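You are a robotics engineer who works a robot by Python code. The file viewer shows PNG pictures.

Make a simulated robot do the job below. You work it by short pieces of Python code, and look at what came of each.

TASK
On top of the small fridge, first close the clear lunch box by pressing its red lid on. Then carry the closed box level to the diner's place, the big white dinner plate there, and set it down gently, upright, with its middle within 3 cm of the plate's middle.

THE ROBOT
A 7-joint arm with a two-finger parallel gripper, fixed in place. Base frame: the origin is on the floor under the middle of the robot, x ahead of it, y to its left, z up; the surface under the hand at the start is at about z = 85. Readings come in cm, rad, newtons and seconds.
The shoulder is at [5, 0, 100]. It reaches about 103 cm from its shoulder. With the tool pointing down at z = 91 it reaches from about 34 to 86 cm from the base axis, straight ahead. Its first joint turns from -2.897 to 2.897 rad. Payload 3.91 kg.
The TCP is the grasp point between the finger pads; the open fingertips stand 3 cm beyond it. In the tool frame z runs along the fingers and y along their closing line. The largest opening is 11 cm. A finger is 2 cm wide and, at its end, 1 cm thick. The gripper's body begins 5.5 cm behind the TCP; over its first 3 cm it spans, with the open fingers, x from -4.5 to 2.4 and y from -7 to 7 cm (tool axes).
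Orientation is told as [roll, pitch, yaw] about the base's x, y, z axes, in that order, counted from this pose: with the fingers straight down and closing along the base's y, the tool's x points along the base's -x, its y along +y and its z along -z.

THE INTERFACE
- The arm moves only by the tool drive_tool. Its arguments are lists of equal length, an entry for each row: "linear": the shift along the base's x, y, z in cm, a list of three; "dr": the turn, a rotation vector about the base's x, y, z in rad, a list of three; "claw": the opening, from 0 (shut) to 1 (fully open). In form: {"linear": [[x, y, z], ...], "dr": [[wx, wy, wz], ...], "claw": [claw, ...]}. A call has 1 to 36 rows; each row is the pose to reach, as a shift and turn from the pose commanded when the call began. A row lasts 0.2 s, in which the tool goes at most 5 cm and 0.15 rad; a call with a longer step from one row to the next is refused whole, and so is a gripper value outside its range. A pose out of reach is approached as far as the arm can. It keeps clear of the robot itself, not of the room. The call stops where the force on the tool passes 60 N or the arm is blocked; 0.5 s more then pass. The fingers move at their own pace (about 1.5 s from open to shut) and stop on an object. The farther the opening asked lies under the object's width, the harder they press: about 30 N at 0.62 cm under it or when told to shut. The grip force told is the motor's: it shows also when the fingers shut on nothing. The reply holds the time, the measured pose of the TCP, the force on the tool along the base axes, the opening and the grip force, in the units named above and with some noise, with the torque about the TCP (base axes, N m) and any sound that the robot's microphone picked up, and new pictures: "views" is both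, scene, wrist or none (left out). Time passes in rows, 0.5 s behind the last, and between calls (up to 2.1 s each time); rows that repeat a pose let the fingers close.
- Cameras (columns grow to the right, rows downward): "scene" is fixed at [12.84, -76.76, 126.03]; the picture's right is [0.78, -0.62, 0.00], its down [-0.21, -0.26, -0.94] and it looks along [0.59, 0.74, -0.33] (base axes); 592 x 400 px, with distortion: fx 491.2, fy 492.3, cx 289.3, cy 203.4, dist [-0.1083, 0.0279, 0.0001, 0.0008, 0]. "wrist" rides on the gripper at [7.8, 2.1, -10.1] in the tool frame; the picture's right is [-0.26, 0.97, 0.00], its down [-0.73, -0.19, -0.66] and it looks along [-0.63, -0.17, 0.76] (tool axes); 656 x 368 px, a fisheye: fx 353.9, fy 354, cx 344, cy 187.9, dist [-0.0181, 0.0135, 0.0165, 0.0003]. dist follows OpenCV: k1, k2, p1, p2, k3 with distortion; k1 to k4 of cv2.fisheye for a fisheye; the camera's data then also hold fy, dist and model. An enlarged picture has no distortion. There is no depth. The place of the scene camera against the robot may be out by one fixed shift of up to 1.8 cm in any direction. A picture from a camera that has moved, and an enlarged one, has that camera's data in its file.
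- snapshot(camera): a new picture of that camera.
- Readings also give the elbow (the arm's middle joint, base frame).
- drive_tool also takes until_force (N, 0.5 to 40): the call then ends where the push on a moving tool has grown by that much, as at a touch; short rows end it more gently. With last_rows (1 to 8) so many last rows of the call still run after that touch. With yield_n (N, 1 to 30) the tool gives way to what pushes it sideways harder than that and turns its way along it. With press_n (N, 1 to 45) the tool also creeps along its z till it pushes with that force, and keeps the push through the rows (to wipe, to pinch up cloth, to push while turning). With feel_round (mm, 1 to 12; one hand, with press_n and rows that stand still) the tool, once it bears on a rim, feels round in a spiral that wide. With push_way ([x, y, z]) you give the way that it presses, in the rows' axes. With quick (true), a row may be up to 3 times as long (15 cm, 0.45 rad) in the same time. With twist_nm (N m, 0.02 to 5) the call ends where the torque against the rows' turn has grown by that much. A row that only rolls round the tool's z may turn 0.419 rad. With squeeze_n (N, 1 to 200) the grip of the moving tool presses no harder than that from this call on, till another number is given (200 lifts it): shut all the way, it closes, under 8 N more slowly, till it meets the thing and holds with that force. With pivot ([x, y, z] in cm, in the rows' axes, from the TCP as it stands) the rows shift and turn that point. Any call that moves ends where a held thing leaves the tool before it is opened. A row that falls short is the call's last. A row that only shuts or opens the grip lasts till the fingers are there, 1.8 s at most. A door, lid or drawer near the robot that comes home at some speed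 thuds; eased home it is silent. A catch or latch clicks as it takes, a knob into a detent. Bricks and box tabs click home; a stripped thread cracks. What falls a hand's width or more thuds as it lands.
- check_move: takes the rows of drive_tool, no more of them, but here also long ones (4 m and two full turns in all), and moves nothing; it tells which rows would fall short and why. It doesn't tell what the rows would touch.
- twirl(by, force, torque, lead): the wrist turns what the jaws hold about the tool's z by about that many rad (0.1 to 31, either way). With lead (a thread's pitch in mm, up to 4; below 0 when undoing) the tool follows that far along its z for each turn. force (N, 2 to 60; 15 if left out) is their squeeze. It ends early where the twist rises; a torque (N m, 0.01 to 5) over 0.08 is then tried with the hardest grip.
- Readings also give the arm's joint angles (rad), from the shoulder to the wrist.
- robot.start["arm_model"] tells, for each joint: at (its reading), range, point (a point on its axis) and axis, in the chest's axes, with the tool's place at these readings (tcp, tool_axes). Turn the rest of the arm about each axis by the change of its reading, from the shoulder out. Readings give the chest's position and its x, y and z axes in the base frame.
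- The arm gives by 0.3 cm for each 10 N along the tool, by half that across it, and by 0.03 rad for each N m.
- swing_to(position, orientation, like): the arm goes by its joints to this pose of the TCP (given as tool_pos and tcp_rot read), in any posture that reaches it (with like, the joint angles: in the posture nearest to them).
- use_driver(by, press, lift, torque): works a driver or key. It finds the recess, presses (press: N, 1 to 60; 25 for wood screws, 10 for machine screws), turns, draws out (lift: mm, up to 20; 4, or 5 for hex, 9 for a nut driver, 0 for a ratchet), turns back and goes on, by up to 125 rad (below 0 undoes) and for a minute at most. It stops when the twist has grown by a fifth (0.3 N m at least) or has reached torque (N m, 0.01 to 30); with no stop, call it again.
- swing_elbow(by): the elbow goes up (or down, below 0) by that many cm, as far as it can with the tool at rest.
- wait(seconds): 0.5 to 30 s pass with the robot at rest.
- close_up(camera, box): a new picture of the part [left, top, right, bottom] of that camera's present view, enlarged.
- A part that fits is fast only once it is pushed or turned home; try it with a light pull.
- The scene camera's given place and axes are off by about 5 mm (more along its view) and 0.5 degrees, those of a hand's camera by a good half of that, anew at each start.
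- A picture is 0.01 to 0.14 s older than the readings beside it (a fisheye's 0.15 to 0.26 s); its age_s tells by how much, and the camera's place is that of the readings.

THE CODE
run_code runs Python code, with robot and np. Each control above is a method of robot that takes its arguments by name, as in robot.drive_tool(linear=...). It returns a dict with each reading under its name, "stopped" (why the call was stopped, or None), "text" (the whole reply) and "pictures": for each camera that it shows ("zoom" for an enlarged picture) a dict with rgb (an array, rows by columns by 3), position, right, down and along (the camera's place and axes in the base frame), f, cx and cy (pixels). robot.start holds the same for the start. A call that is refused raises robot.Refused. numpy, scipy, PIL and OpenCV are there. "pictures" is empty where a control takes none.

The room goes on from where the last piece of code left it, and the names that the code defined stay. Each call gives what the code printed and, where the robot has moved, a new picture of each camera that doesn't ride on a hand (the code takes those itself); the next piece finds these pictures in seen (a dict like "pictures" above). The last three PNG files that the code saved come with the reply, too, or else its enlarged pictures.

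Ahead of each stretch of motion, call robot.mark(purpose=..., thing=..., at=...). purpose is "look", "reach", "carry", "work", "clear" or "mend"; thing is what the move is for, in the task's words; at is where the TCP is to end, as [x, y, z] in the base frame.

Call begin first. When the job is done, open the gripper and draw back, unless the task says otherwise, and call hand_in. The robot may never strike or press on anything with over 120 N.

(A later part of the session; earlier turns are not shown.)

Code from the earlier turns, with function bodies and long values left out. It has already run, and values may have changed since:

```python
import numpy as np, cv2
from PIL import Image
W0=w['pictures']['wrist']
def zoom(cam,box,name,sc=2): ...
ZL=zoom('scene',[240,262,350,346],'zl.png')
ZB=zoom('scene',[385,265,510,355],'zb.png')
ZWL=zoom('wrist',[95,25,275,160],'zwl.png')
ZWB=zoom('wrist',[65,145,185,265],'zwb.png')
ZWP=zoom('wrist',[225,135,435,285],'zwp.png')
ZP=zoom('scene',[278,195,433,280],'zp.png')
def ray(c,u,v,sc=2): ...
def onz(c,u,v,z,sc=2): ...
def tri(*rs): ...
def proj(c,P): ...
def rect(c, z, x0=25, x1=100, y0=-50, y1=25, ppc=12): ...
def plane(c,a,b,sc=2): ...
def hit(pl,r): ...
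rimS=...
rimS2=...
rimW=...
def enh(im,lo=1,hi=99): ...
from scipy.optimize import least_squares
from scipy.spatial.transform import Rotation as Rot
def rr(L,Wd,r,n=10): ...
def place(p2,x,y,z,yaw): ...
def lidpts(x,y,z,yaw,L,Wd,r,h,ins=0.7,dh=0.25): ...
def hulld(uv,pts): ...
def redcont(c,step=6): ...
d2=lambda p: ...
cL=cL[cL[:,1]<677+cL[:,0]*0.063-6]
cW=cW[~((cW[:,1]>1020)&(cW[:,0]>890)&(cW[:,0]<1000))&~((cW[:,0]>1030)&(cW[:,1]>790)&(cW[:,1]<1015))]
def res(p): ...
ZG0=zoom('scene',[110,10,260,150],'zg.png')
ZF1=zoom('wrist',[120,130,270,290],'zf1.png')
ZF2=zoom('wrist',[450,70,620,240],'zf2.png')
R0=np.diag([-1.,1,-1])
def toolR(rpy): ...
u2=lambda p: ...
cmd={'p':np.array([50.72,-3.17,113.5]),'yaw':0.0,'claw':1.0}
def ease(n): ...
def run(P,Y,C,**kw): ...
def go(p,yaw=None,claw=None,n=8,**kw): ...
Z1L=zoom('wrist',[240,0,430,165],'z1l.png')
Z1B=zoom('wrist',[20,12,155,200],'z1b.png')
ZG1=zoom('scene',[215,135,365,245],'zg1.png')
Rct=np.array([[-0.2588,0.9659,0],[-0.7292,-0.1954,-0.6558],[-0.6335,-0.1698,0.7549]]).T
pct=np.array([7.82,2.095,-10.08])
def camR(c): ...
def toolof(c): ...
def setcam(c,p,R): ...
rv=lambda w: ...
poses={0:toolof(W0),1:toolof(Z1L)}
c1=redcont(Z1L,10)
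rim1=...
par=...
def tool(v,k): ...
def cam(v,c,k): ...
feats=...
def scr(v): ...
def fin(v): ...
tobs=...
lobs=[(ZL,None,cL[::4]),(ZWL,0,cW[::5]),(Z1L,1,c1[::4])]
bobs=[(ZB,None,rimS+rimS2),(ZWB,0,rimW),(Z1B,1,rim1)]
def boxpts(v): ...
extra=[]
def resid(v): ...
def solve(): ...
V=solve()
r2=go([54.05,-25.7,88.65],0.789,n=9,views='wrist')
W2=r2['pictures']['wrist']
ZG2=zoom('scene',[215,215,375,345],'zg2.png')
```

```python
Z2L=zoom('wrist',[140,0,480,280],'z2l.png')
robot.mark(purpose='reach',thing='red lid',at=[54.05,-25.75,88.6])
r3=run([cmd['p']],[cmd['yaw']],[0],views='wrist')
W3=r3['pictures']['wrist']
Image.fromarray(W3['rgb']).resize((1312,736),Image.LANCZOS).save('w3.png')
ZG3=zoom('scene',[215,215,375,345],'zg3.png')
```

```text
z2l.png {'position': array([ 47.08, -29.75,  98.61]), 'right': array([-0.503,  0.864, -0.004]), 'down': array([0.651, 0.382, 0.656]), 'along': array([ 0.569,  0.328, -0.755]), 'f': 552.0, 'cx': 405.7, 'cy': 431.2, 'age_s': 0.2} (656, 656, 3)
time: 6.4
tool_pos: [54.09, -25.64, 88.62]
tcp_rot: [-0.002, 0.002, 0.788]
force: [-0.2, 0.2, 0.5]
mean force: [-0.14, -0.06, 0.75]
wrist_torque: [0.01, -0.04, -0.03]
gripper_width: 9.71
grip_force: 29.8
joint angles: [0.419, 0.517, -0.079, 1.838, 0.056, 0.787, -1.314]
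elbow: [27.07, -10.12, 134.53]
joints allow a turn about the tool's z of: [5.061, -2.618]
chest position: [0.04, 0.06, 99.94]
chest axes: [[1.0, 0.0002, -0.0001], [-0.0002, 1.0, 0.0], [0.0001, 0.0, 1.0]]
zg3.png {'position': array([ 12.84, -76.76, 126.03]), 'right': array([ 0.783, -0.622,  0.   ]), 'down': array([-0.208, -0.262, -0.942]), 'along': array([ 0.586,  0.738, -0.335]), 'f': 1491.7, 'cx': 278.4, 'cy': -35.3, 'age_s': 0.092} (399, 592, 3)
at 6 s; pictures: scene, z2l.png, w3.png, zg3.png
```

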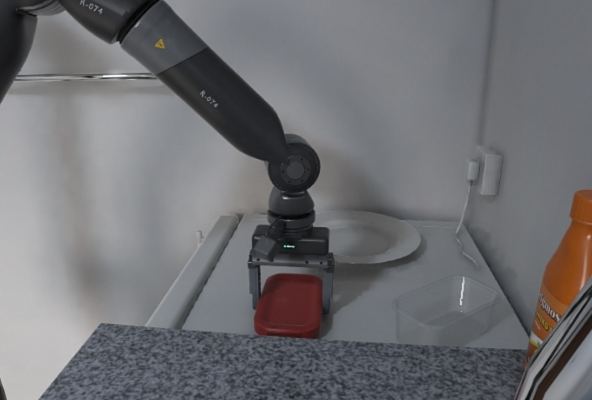

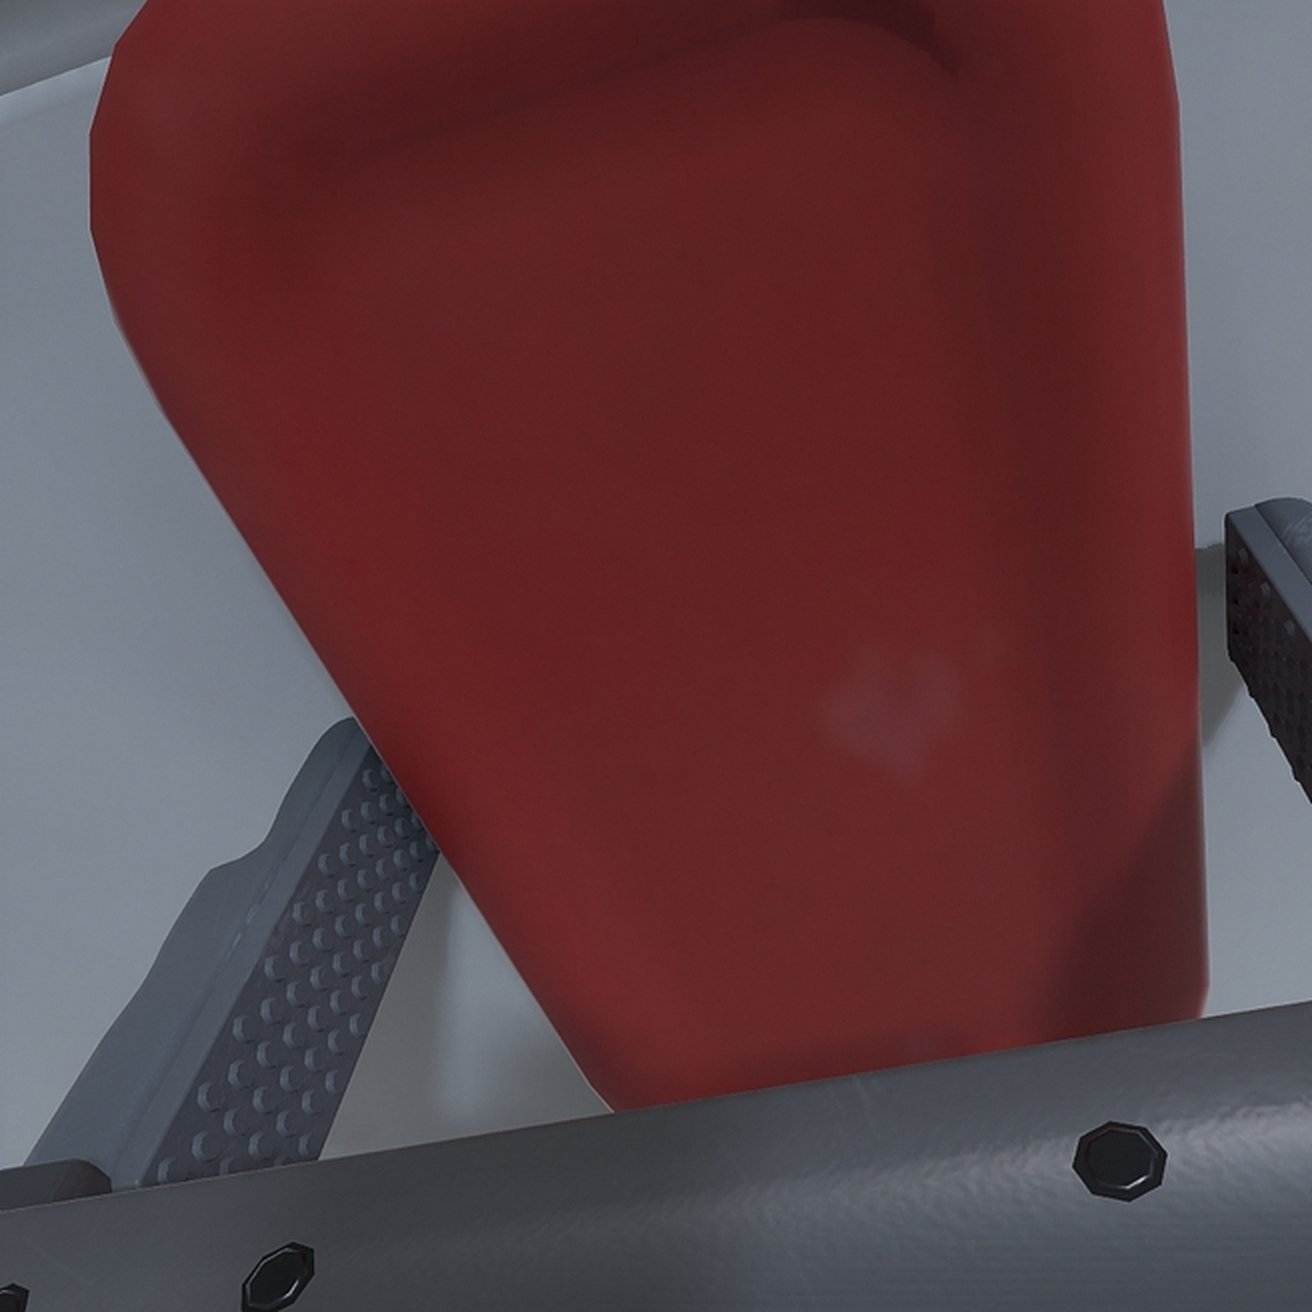

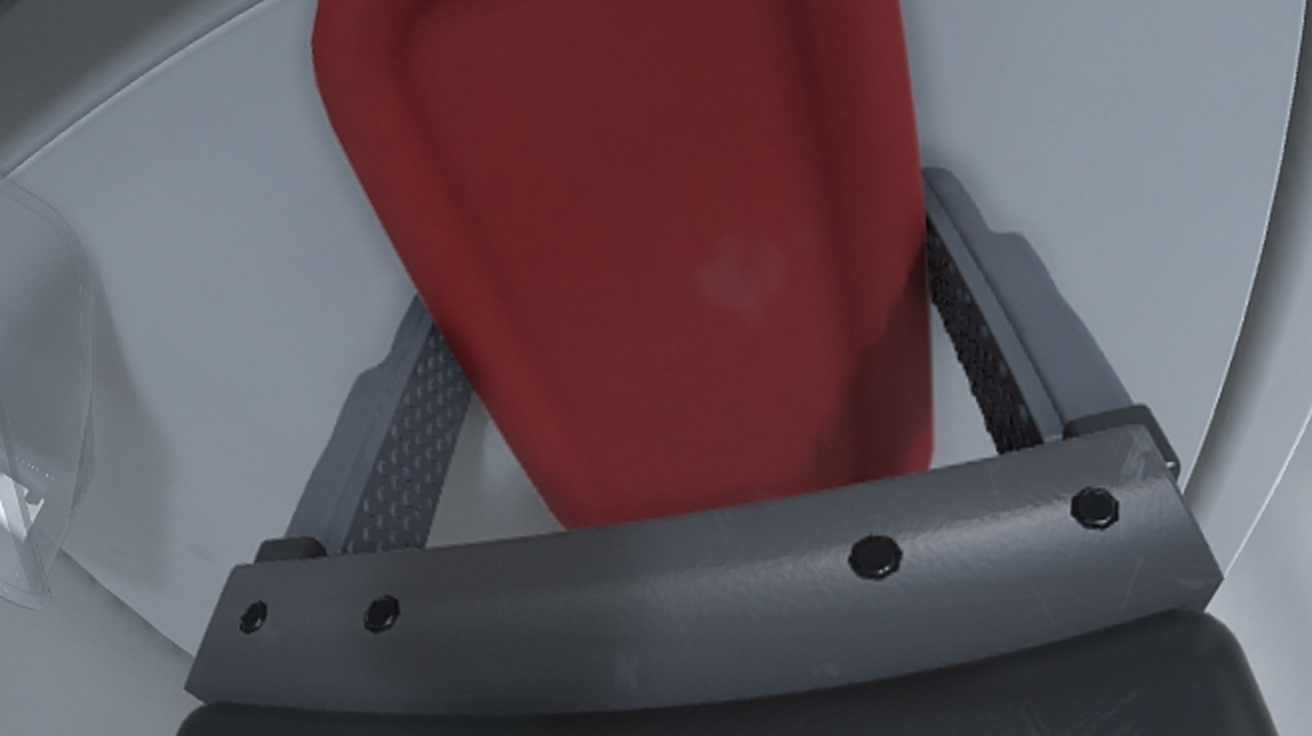

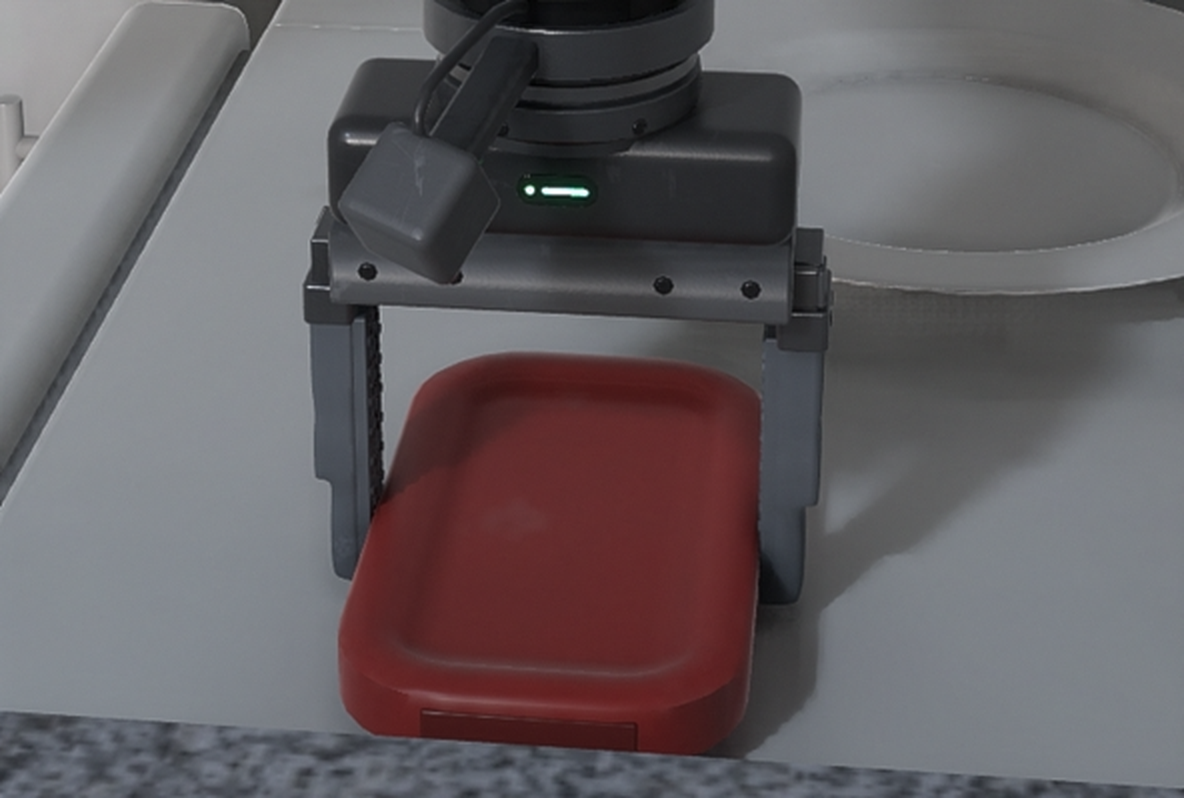

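```python
poses[2]=toolof(Z2L);par['tp2']=([0,0,0],0.06);par['tr2']=([0,0,0],0.002)
c2=redcont(Z2L,10);c2=c2[c2[:,1]<1210-c2[:,0]*0.16-12]
lobs.append((Z2L,2,c2[::4]))
feats[0].append((Z2L,2,(895,708),4))
tobs.append((ZG2,None,2,scr,[0,1,3],[(750,293),(662,289),(366,275)],0.7))
V=solve()
ims=[]
for p,y in [((60,-33.5,99),0.4),((62.5,-37,100),0.25),((63,-35,100),0.0),((65,-36,100),-0.096),((61,-39,101),0.5),((67.8,-44.5,97),-0.096)]:
    R=toolR([0,0,y]);c=setcam(W3,np.array(p)+R@pct,R@Rct)
    im=W3['rgb'].copy();uv=proj(c,boxpts(V)[:40]);cv2.polylines(im,[uv.astype(np.int32)],True,(0,255,0),1);cv2.putText(im,str((p,y)),(200,350),0,0.5,(255,255,0));ims.append(im)
Image.fromarray(np.vstack([np.hstack(ims[i:i+2]) for i in (0,2,4)])).save('cand.png')
```

```text
sp [-0.615 -1.062  0.953] +- [0.216 0.203 0.183]
sr [-0.003 -0.001 -0.001] +- [0.002 0.002 0.003]
wp [-0.111  0.152  0.209] +- [0.05  0.022 0.083]
wr [ 0.003 -0.004 -0.005] +- [0.001 0.002 0.002]
lid [ 54.038 -25.894  85.893   0.788] +- [0.054 0.06  0.097 0.003]
lsz [17.032  9.761  2.988  1.488] +- [0.077 0.035 0.048 0.053]
box [ 67.817 -44.55   90.913  -0.098] +- [0.09  0.102 0.101 0.003]
bsz [16.27   9.067  2.552] +- [0.084 0.052 0.066]
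bth [0.377] +- [0.044]
scr [ 2.39   2.536  4.626 -6.463] +- [0.042 0.014 0.019 0.077]
fin [0.99  5.611 2.996] +- [0.019 0.03  0.06 ]
tp0 [ 0.015  0.01  -0.01 ] +- [0.053 0.057 0.053]
tr0 [-0.002  0.     0.002] +- [0.002 0.002 0.002]
tp1 [-0.008  0.032 -0.031] +- [0.044 0.054 0.047]
tr1 [ 0.001  0.005 -0.005] +- [0.002 0.002 0.002]
tp2 [-0.005 -0.043  0.043] +- [0.045 0.055 0.061]
tr2 [ 0.001 -0.001  0.001] +- [0.002 0.002 0.002]
{'prior': 0.85, 'feat': 0.35, 'tool': 0.73, 'lid0': 0.28, 'lid1': 0.12, 'lid2': 0.27, 'lid3': 0.4, 'box0': 0.36, 'box1': 0.64, 'box2': 0.59}
at 6 s; pictures: cand.png
```

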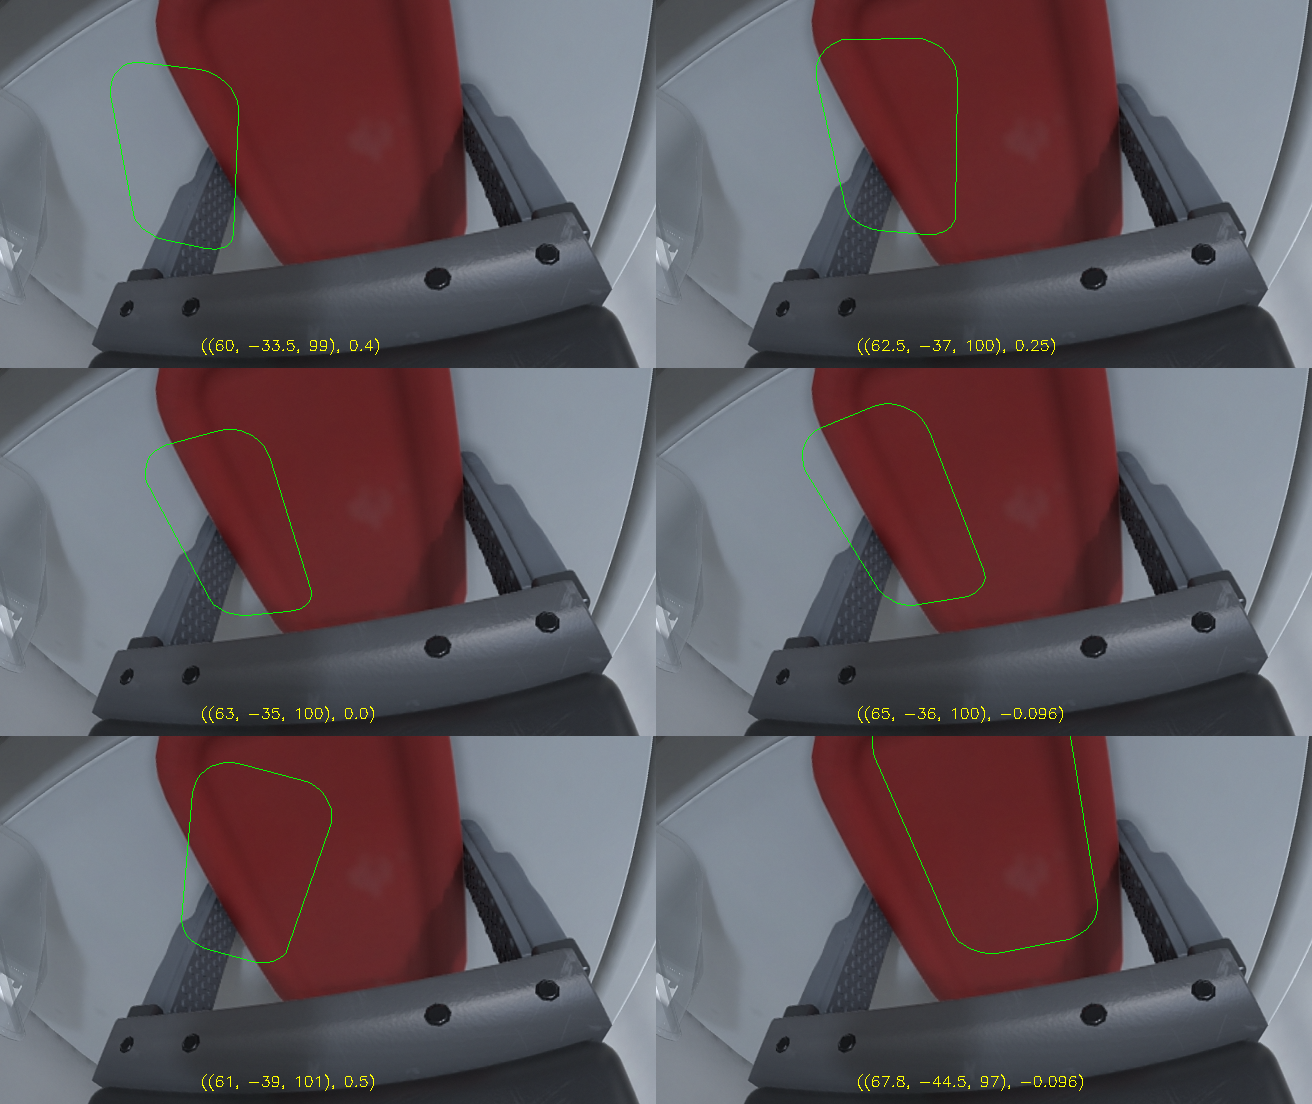

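```python
def bez(Ps,s):
    Ps=[np.array(p,float) for p in Ps];s=np.array(s)[:,None]
    while len(Ps)>1: Ps=[(1-s)*a+s*b for a,b in zip(Ps[:-1],Ps[1:])]
    return Ps[0]
sm=lambda t:(lambda u:3*u**2-2*u**3)(np.clip(t,0,1))
n=16;s=ease(n);t=np.arange(1,n+1)/n
P=bez([cmd['p'],cmd['p']+[0,0,11.5],[62,-36.5,101],[67.98,-44.57,96.8]],s)
Y=cmd['yaw']+sm((t-0.12)/0.85)*(-0.098-cmd['yaw'])
print(np.c_[P,Y])
robot.mark(purpose='carry',thing='red lid',at=[67.98,-44.57,93])
r4=run(P,Y,[0]*n,views='wrist')
W4=r4['pictures']['wrist']
Image.fromarray(W4['rgb']).resize((1312,736),Image.LANCZOS).save('w4.png')
ZG4=zoom('scene',[375,180,525,290],'zg4.png')
ZB4=zoom('scene',[380,240,520,350],'zb4.png')
```

```text
[[ 54.053 -25.704  89.033   0.789]
 [ 54.093 -25.759  90.074   0.789]
 [ 54.245 -25.965  91.566   0.773]
 [ 54.594 -26.439  93.282   0.733]
 [ 55.209 -27.274  95.003   0.673]
 [ 56.123 -28.515  96.545   0.597]
 [ 57.328 -30.15   97.774   0.51 ]
 [ 58.773 -32.109  98.613   0.416]
 [ 60.373 -34.278  99.042   0.318]
 [ 62.026 -36.518  99.093   0.222]
 [ 63.625 -38.683  98.838   0.131]
 [ 65.07  -40.639  98.378   0.05 ]
 [ 66.282 -42.277  97.829  -0.018]
 [ 67.199 -43.516  97.313  -0.067]
 [ 67.778 -44.297  96.94   -0.094]
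 [ 67.98  -44.57   96.8    -0.098]]
time: 10.0
tool_pos: [68.08, -44.65, 96.58]
tcp_rot: [-0.001, 0.0, -0.095]
force: [0.4, 0.9, -1.0]
wrist_torque: [0.01, -0.02, -0.02]
gripper_width: 9.71
grip_force: 30.2
joint angles: [0.527, 0.993, -0.244, 0.757, 0.208, 1.408, -0.602]
elbow: [36.66, -19.7, 119.62]
joints allow a turn about the tool's z of: [3.84, -2.618]
chest position: [0.04, 0.06, 99.94]
chest axes: [[1.0, 0.0002, -0.0001], [-0.0002, 1.0, 0.0], [0.0001, 0.0, 1.0]]
zg4.png {'position': array([ 12.84, -76.76, 126.03]), 'right': array([ 0.783, -0.622,  0.   ]), 'down': array([-0.208, -0.262, -0.942]), 'along': array([ 0.586,  0.738, -0.335]), 'f': 1738.8, 'cx': -284.8, 'cy': 84.5, 'age_s': 0.049} (399, 592, 3)
zb4.png {'position': array([ 12.84, -76.76, 126.03]), 'right': array([ 0.783, -0.622,  0.   ]), 'down': array([-0.208, -0.262, -0.942]), 'along': array([ 0.586,  0.738, -0.335]), 'f': 1712.4, 'cx': -277.9, 'cy': -127.8, 'age_s': 0.049} (399, 592, 3)
at 10 s; pictures: scene, w4.png, zg4.png, zb4.png
```

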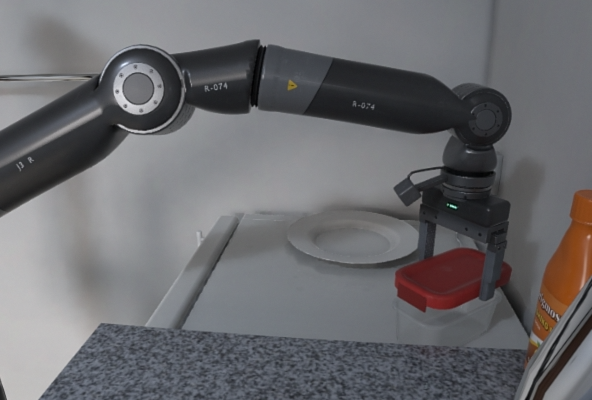

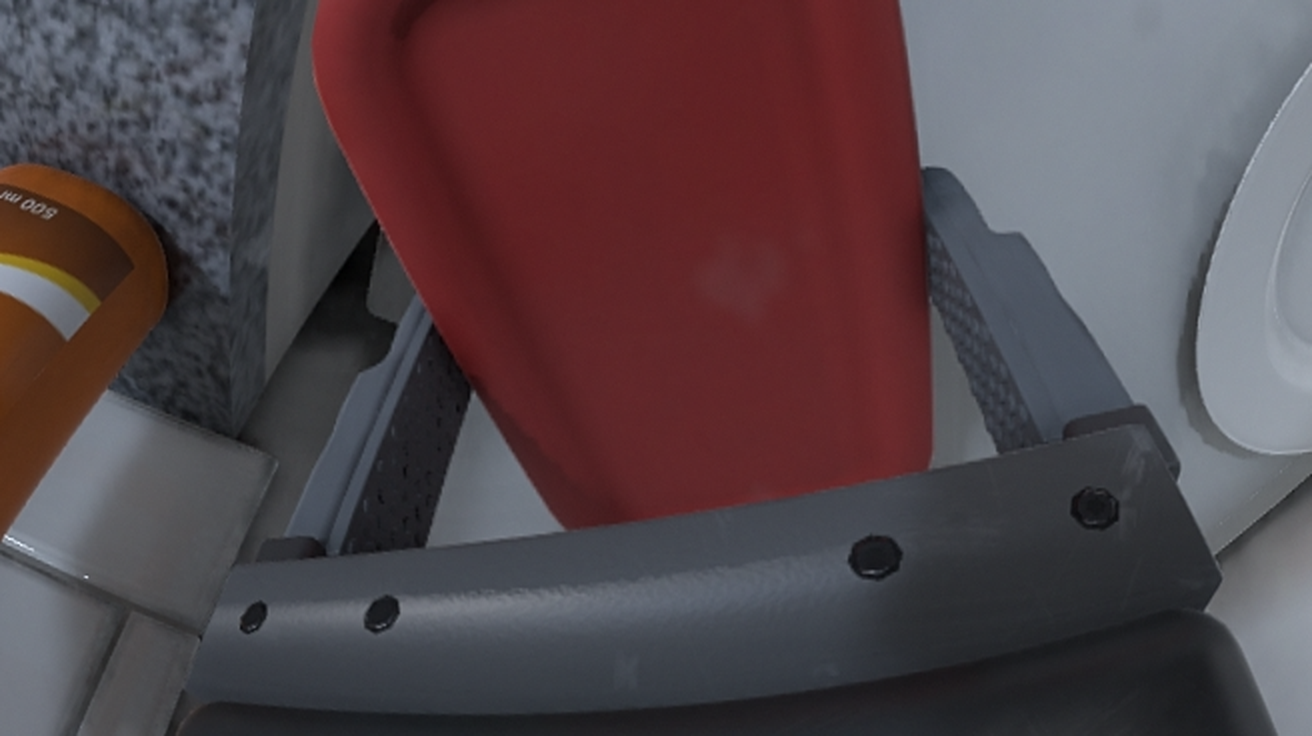

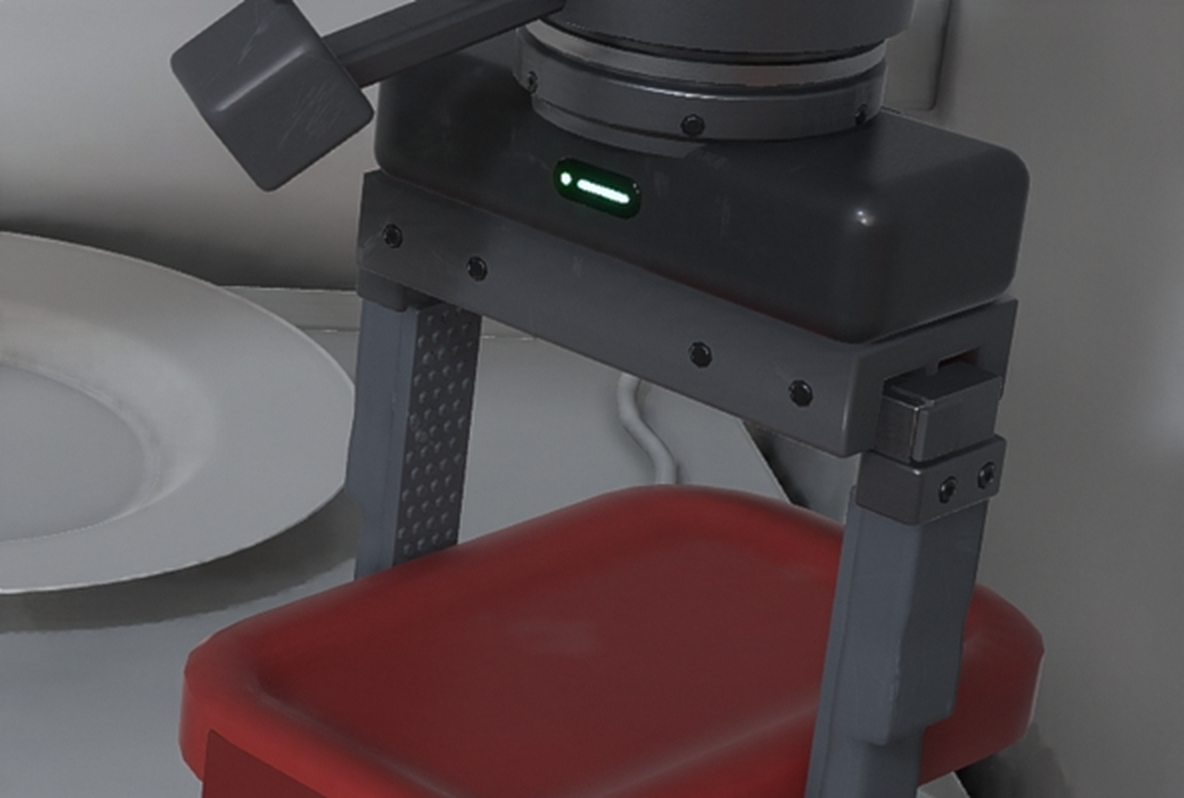

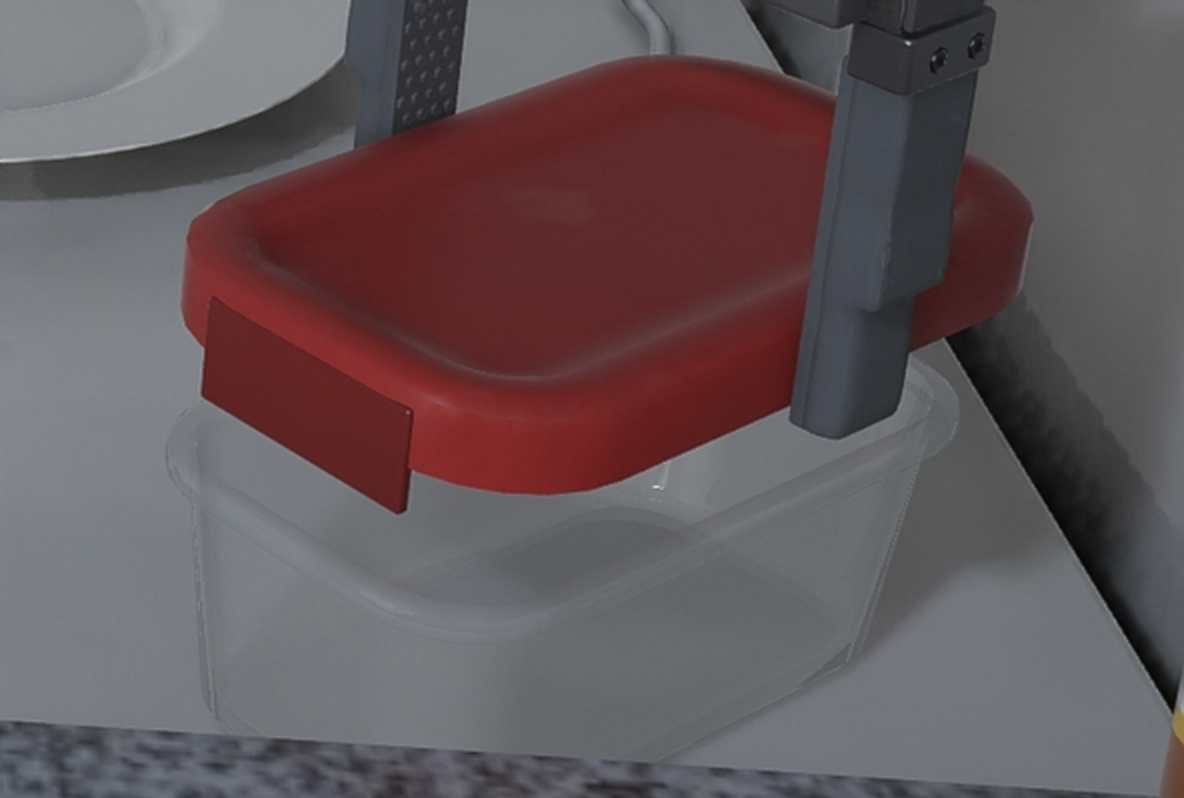

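```python
Z4L=robot.close_up(camera='wrist',box=[140,0,480,280])['pictures']['zoom']
print(toolof(Z4L)[0],toolof(W4)[0],Rot.from_matrix(toolof(Z4L)[1]@R0).as_euler('xyz'))
poses[4]=((toolof(Z4L)[0]+np.array(r4['tool_pos']))/2,toolof(Z4L)[1]);par['tp4']=([0,0,0],0.06);par['tr4']=([0,0,0],0.002)
tobs.append((ZG4,None,4,scr,[0,1,2,3],[(801,393),(700,354),(477,268),(393,236)],0.7))
c4=redcont(Z4L,10);c4=c4[(c4[:,1]<1210-c4[:,0]*0.16-12)][::4]
s4=redcont(ZB4,16);s4=s4[~((s4[:,0]>780)&(s4[:,0]<975))&~((s4[:,0]>192)&(s4[:,0]<420)&(s4[:,1]>330))]
par['lid4']=([67.9,-44.6,93.9,-0.096],None)
def ex4(v):
    P=lidpts(*v['lid4'],*v['lsz'])
    return np.r_[hulld(proj(cam(v,Z4L,4),P),d2(c4))/2,hulld(proj(cam(v,ZB4,None),P),d2(s4))/2]
extra[:]=[ex4]
V=solve()
print('box - lid',V['box']-V['lid4'])
def overlay(c,k,sets,name,v=None):
    im=cv2.resize(c['rgb'],None,fx=2,fy=2,interpolation=cv2.INTER_CUBIC);im=enh(im,0.5,99.5)
    for P,col in sets: cv2.polylines(im,[(u2(proj(cam(v or V,c,k),P))*16).astype(np.int32)],True,col,1,cv2.LINE_AA,4)
    Image.fromarray(im).save(name)
Pl=lidpts(*V['lid4'],*V['lsz'])
overlay(ZB4,None,[(Pl[:40],(0,255,0)),(Pl[40:80],(0,255,0)),(boxpts(V)[40:],(0,255,255)),(place(rr(*V['lsz'][:3]),*V['lid4'][:2],V['box'][2]-0.38,V['lid4'][3]),(255,255,0))],'o4.png')
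```

```text
[ 67.963 -44.604  96.645] [ 67.963 -44.604  96.645] [ 0.002  0.001 -0.092]
sp [-0.452 -0.755  0.684] +- [0.199 0.191 0.167]
sr [-0.002 -0.002 -0.001] +- [0.002 0.002 0.002]
wp [-0.158  0.139  0.301] +- [0.047 0.021 0.081]
wr [ 0.003 -0.005 -0.005] +- [0.001 0.002 0.002]
lid [ 54.029 -25.821  85.885   0.787] +- [0.054 0.053 0.096 0.003]
lsz [16.922  9.705  2.965  1.535] +- [0.071 0.032 0.044 0.037]
box [ 67.724 -44.39   90.918  -0.098] +- [0.086 0.089 0.1   0.003]
bsz [16.179  9.007  2.528] +- [0.081 0.051 0.065]
bth [0.387] +- [0.043]
scr [ 2.376  2.519  4.596 -6.403] +- [0.038 0.013 0.017 0.075]
fin [0.982 5.574 2.993] +- [0.018 0.027 0.06 ]
tp0 [ 0.021 -0.013 -0.075] +- [0.055 0.057 0.076]
tr0 [-0.002  0.001  0.002] +- [0.002 0.002 0.002]
tp1 [-0.041  0.075 -0.05 ] +- [0.05  0.058 0.055]
tr1 [ 0.001  0.005 -0.005] +- [0.002 0.002 0.002]
tp2 [-0.027  0.019  0.1  ] +- [0.047 0.05  0.068]
tr2 [ 0.002 -0.001  0.001] +- [0.002 0.002 0.002]
tp4 [ 0.055 -0.092  0.038] +- [0.078 0.102 0.059]
tr4 [-0.001 -0.001  0.   ] +- [0.002 0.002 0.002]
lid4 [ 67.919 -44.685  93.931  -0.093] +- [0.082 0.103 0.1   0.003]
{'prior': 0.91, 'feat': 0.32, 'tool': 0.72, 'lid0': 0.3, 'lid1': 0.11, 'lid2': 0.27, 'lid3': 0.42, 'box0': 0.38, 'box1': 0.63, 'box2': 0.58, 'ex0': 0.25}
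box - lid [-0.195  0.295 -3.014 -0.005]
at 10 s; pictures: o4.png
```

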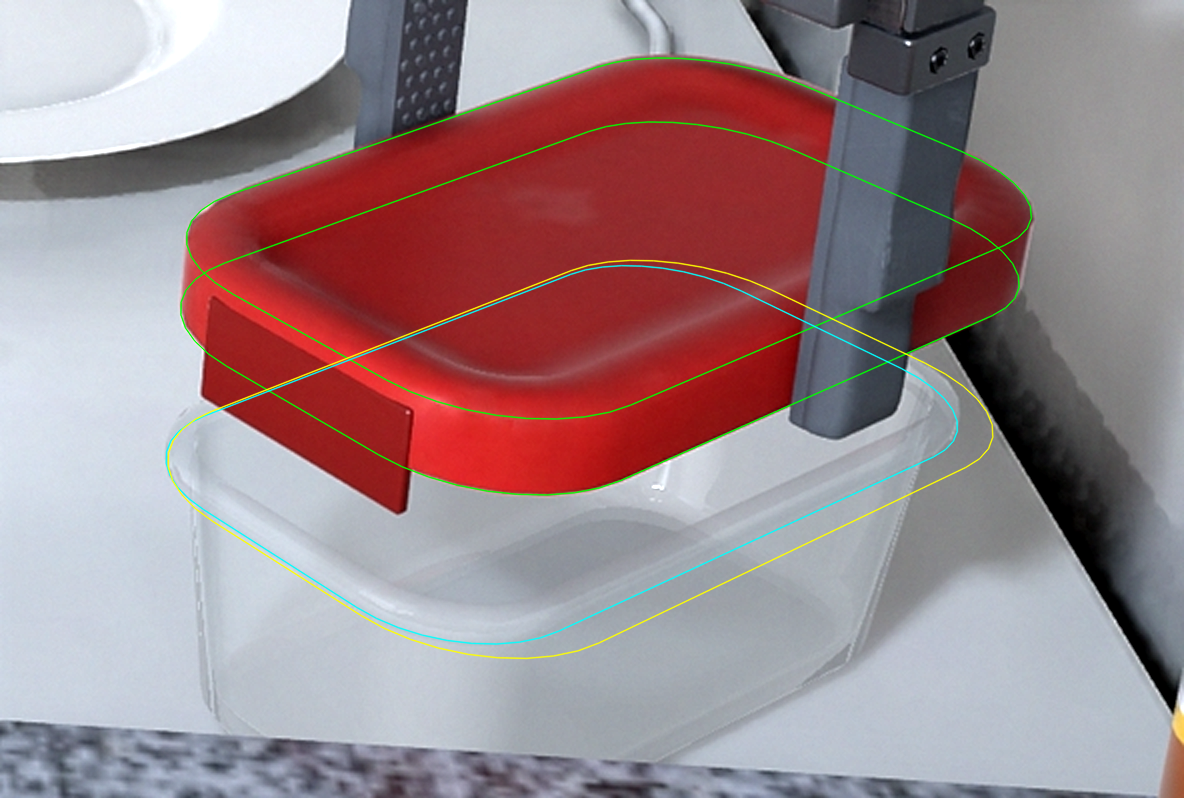

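```python
robot.mark(purpose='carry',thing='red lid',at=[67.85,-44.35,93])
r5=go([67.84,-44.35,94.95],-0.101,n=5,views='wrist')
ZB5=zoom('scene',[380,240,520,350],'zb5.png')
def lidfit(Z,zguess,fx=(770,975),tab=(185,420,400)):
    s=redcont(Z,8);s=s[~((s[:,0]>fx[0])&(s[:,0]<fx[1]))&~((s[:,0]>tab[0])&(s[:,0]<tab[1])&(s[:,1]>tab[2]))]
    c=cam(V,Z,None)
    f=least_squares(lambda p:np.r_[hulld(proj(c,lidpts(*p,*V['lsz'])),d2(s))/2,(p[2]-zguess)/0.05],[67.7,-44.4,zguess,-0.098],loss='soft_l1')
    return f.x,np.std(f.fun)
t5=(toolof(r5['pictures']['wrist'])[0]+np.array(r5['tool_pos']))/2;print(t5)
l5,e=lidfit(ZB5,t5[2]-2.71);print(l5,e,V['box']-l5)
Pl=lidpts(*l5,*V['lsz'])
overlay(ZB5,None,[(Pl[:40],(0,255,0)),(boxpts(V)[40:],(0,255,255)),(place(rr(*V['lsz'][:3]),*l5[:2],V['box'][2]-0.38,l5[3]),(255,255,0))],'o5.png')
```

```text
time: 11.3
tool_pos: [67.95, -44.4, 94.82]
tcp_rot: [0.002, 0.0, -0.103]
force: [-0.2, -0.2, -0.5]
wrist_torque: [0.01, -0.01, -0.03]
gripper_width: 9.71
grip_force: 30.0
joint angles: [0.52, 0.991, -0.244, 0.805, 0.209, 1.365, -0.597]
elbow: [36.76, -19.43, 119.86]
joints allow a turn about the tool's z of: [3.84, -2.618]
chest position: [0.04, 0.06, 99.94]
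chest axes: [[1.0, 0.0002, -0.0001], [-0.0002, 1.0, 0.0], [0.0001, 0.0, 1.0]]
zb5.png {'position': array([ 12.84, -76.76, 126.03]), 'right': array([ 0.783, -0.622,  0.   ]), 'down': array([-0.208, -0.262, -0.942]), 'along': array([ 0.586,  0.738, -0.335]), 'f': 1712.4, 'cx': -277.9, 'cy': -127.8, 'age_s': 0.069} (399, 592, 3)
[ 67.894 -44.427  94.793]
[ 67.885 -44.339  92.086  -0.092] 2.061391245069353 [-0.162 -0.051 -1.169 -0.006]
at 11 s; pictures: scene, zb5.png, o5.png
```

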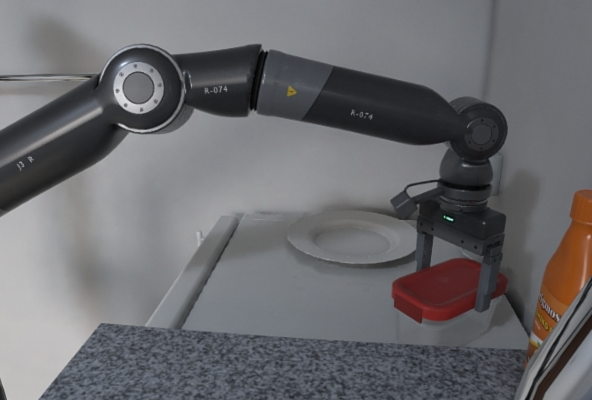

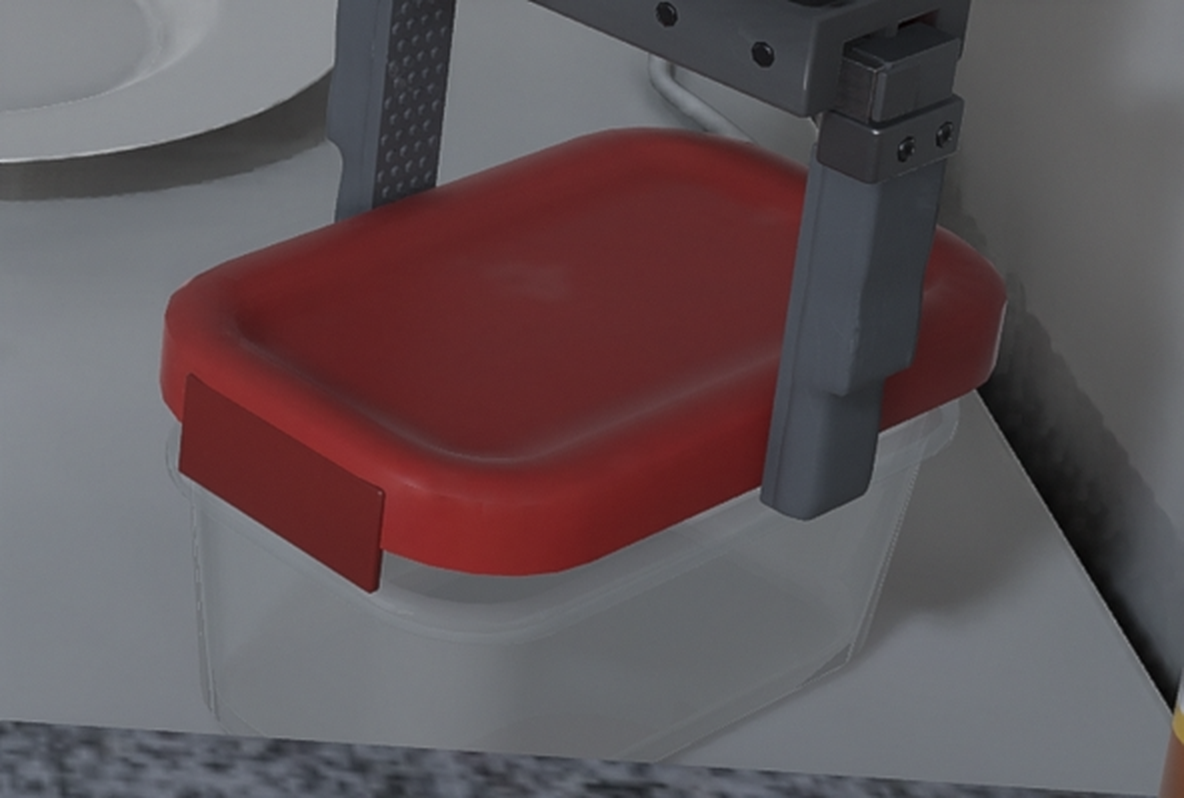

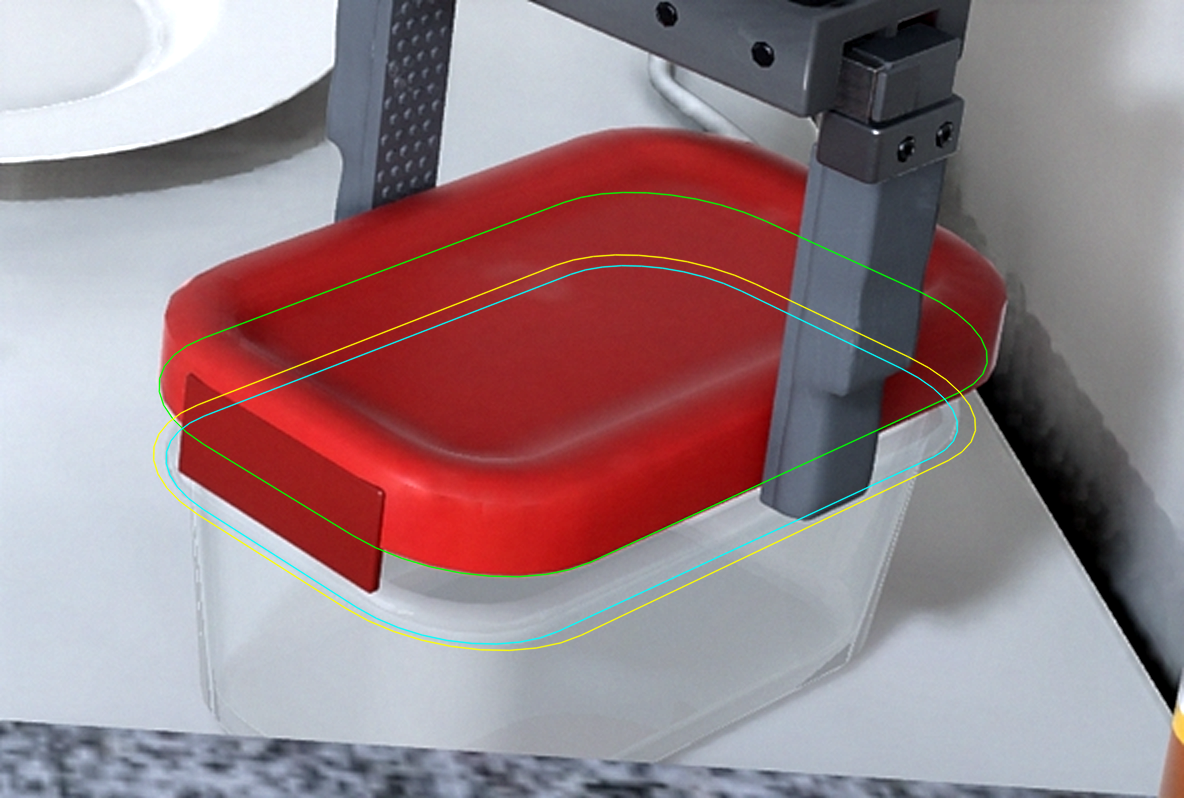

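```python
l5,e=lidfit(ZB5,t5[2]-2.71,fx=(750,950),tab=(170,392,410));print(l5,e,V['box']-l5)
```

```text
[ 67.845 -44.408  92.131  -0.097] 0.19406135361806648 [-0.121  0.018 -1.214 -0.001]
at 11 s; pictures: none, as the robot has not moved
```

```python
robot.mark(purpose='carry',thing='red lid',at=[67.76,-44.35,92.6])
zs=np.arange(94.75,92.3,-0.2)
P=[[67.76 if i else 67.79,-44.35,z] for i,z in enumerate(zs)]
r6=run(P,[-0.101]*len(P),[0]*len(P),until_force=6,views='wrist')
ZB6=zoom('scene',[380,240,520,350],'zb6.png')
Image.fromarray(r6['pictures']['wrist']['rgb']).resize((1312,736),Image.LANCZOS).save('w6.png')
```

```text
time: 14.6
tool_pos: [67.91, -44.44, 92.84]
tcp_rot: [-0.004, 0.0, -0.101]
force: [-0.3, 0.2, 0.8]
wrist_torque: [-0.03, 0.01, -0.02]
gripper_width: 9.71
grip_force: 29.7
joint angles: [0.517, 0.997, -0.243, 0.846, 0.206, 1.316, -0.599]
elbow: [37.01, -19.44, 119.68]
joints allow a turn about the tool's z of: [3.84, -2.618]
chest position: [0.04, 0.06, 99.94]
chest axes: [[1.0, 0.0002, -0.0001], [-0.0002, 1.0, 0.0], [0.0001, 0.0, 1.0]]
stopped in row 13: the force on the tool changed by as much as was asked; the commanded pose now lies on the row's line, as far along as the tool got
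zb6.png {'position': array([ 12.84, -76.76, 126.03]), 'right': array([ 0.783, -0.622,  0.   ]), 'down': array([-0.208, -0.262, -0.942]), 'along': array([ 0.586,  0.738, -0.335]), 'f': 1712.4, 'cx': -277.9, 'cy': -127.8, 'age_s': 0.089} (399, 592, 3)
at 15 s; pictures: scene, zb6.png, w6.png
```

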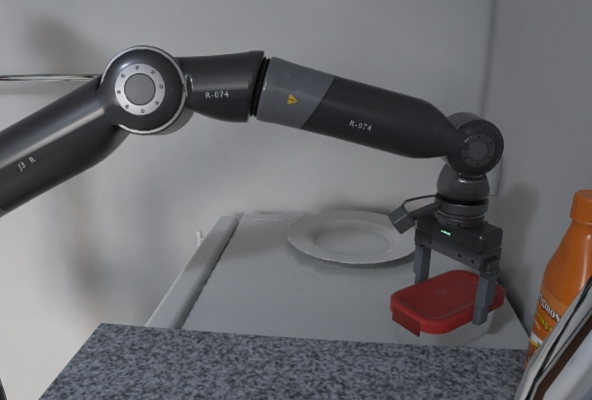

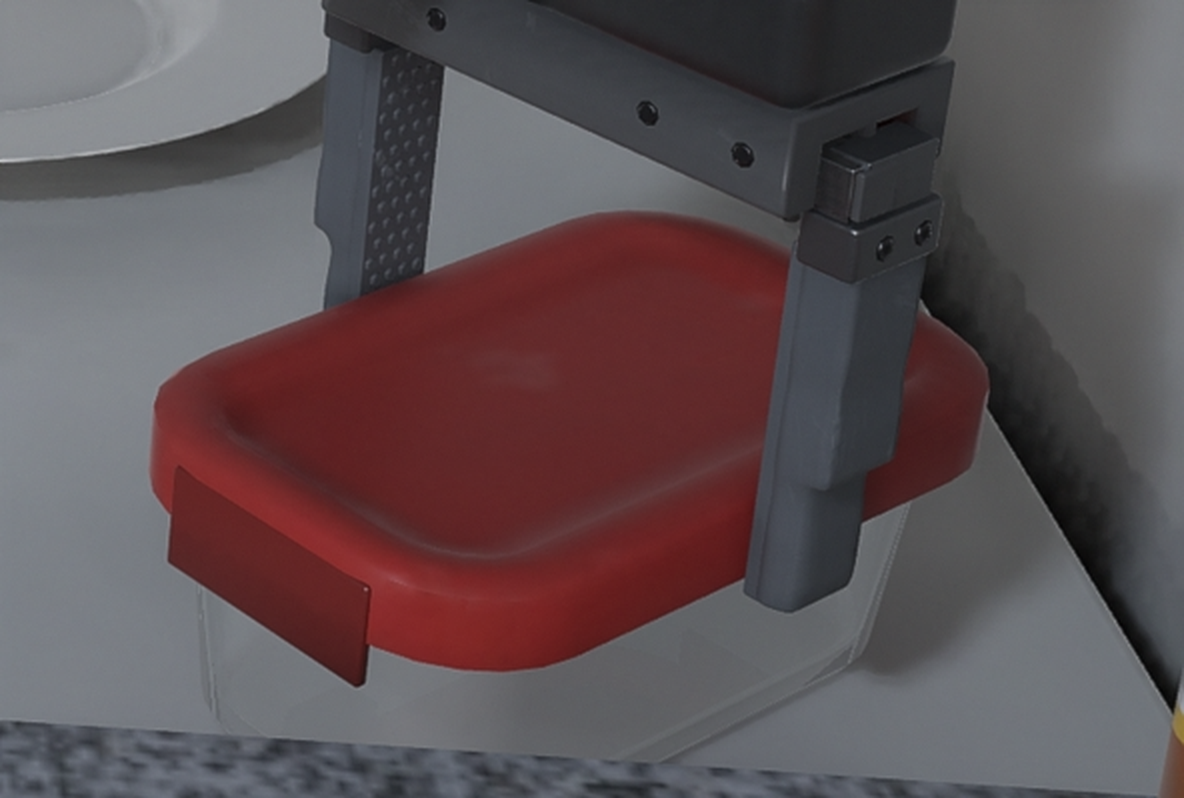

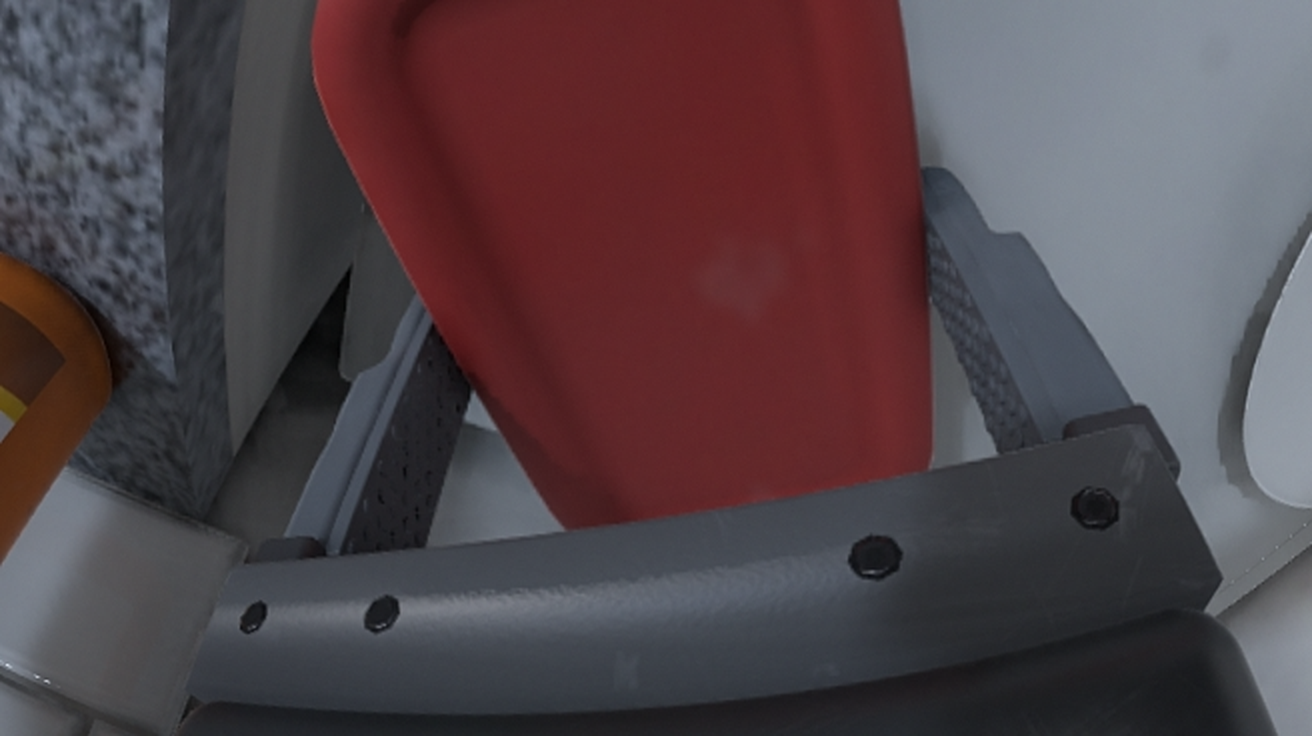

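```python
cmd['p']=np.array([67.76,-44.35,92.8])
robot.mark(purpose='work',thing='red lid',at=[67.8,-44.4,92.4])
r7=run([cmd['p']]*7,[cmd['yaw']]*7,[0]*7,press_n=32,views='wrist')
ZB7=zoom('scene',[380,240,520,350],'zb7.png')
Image.fromarray(r7['pictures']['wrist']['rgb']).resize((1312,736),Image.LANCZOS).save('w7.png')
```

```text
time: 16.1
tool_pos: [67.84, -44.34, 92.8]
tcp_rot: [-0.006, -0.005, -0.103]
force: [-3.7, 2.0, 30.9]
mean force: [-2.36, 2.1, 23.02]
wrist_torque: [0.14, 0.15, -0.01]
gripper_width: 9.71
grip_force: 29.5
joint angles: [0.517, 0.995, -0.241, 0.852, 0.206, 1.307, -0.599]
elbow: [37.01, -19.44, 119.68]
joints allow a turn about the tool's z of: [3.84, -2.618]
chest position: [-0.02, 0.1, 99.94]
chest axes: [[1.0, 0.0002, 0.0008], [-0.0002, 1.0, -0.0005], [-0.0008, 0.0005, 1.0]]
heard: snap
zb7.png {'position': array([ 12.84, -76.76, 126.03]), 'right': array([ 0.783, -0.622,  0.   ]), 'down': array([-0.208, -0.262, -0.942]), 'along': array([ 0.586,  0.738, -0.335]), 'f': 1712.4, 'cx': -277.9, 'cy': -127.8, 'age_s': 0.042} (399, 592, 3)
at 16 s; pictures: scene, zb7.png, w7.png
```

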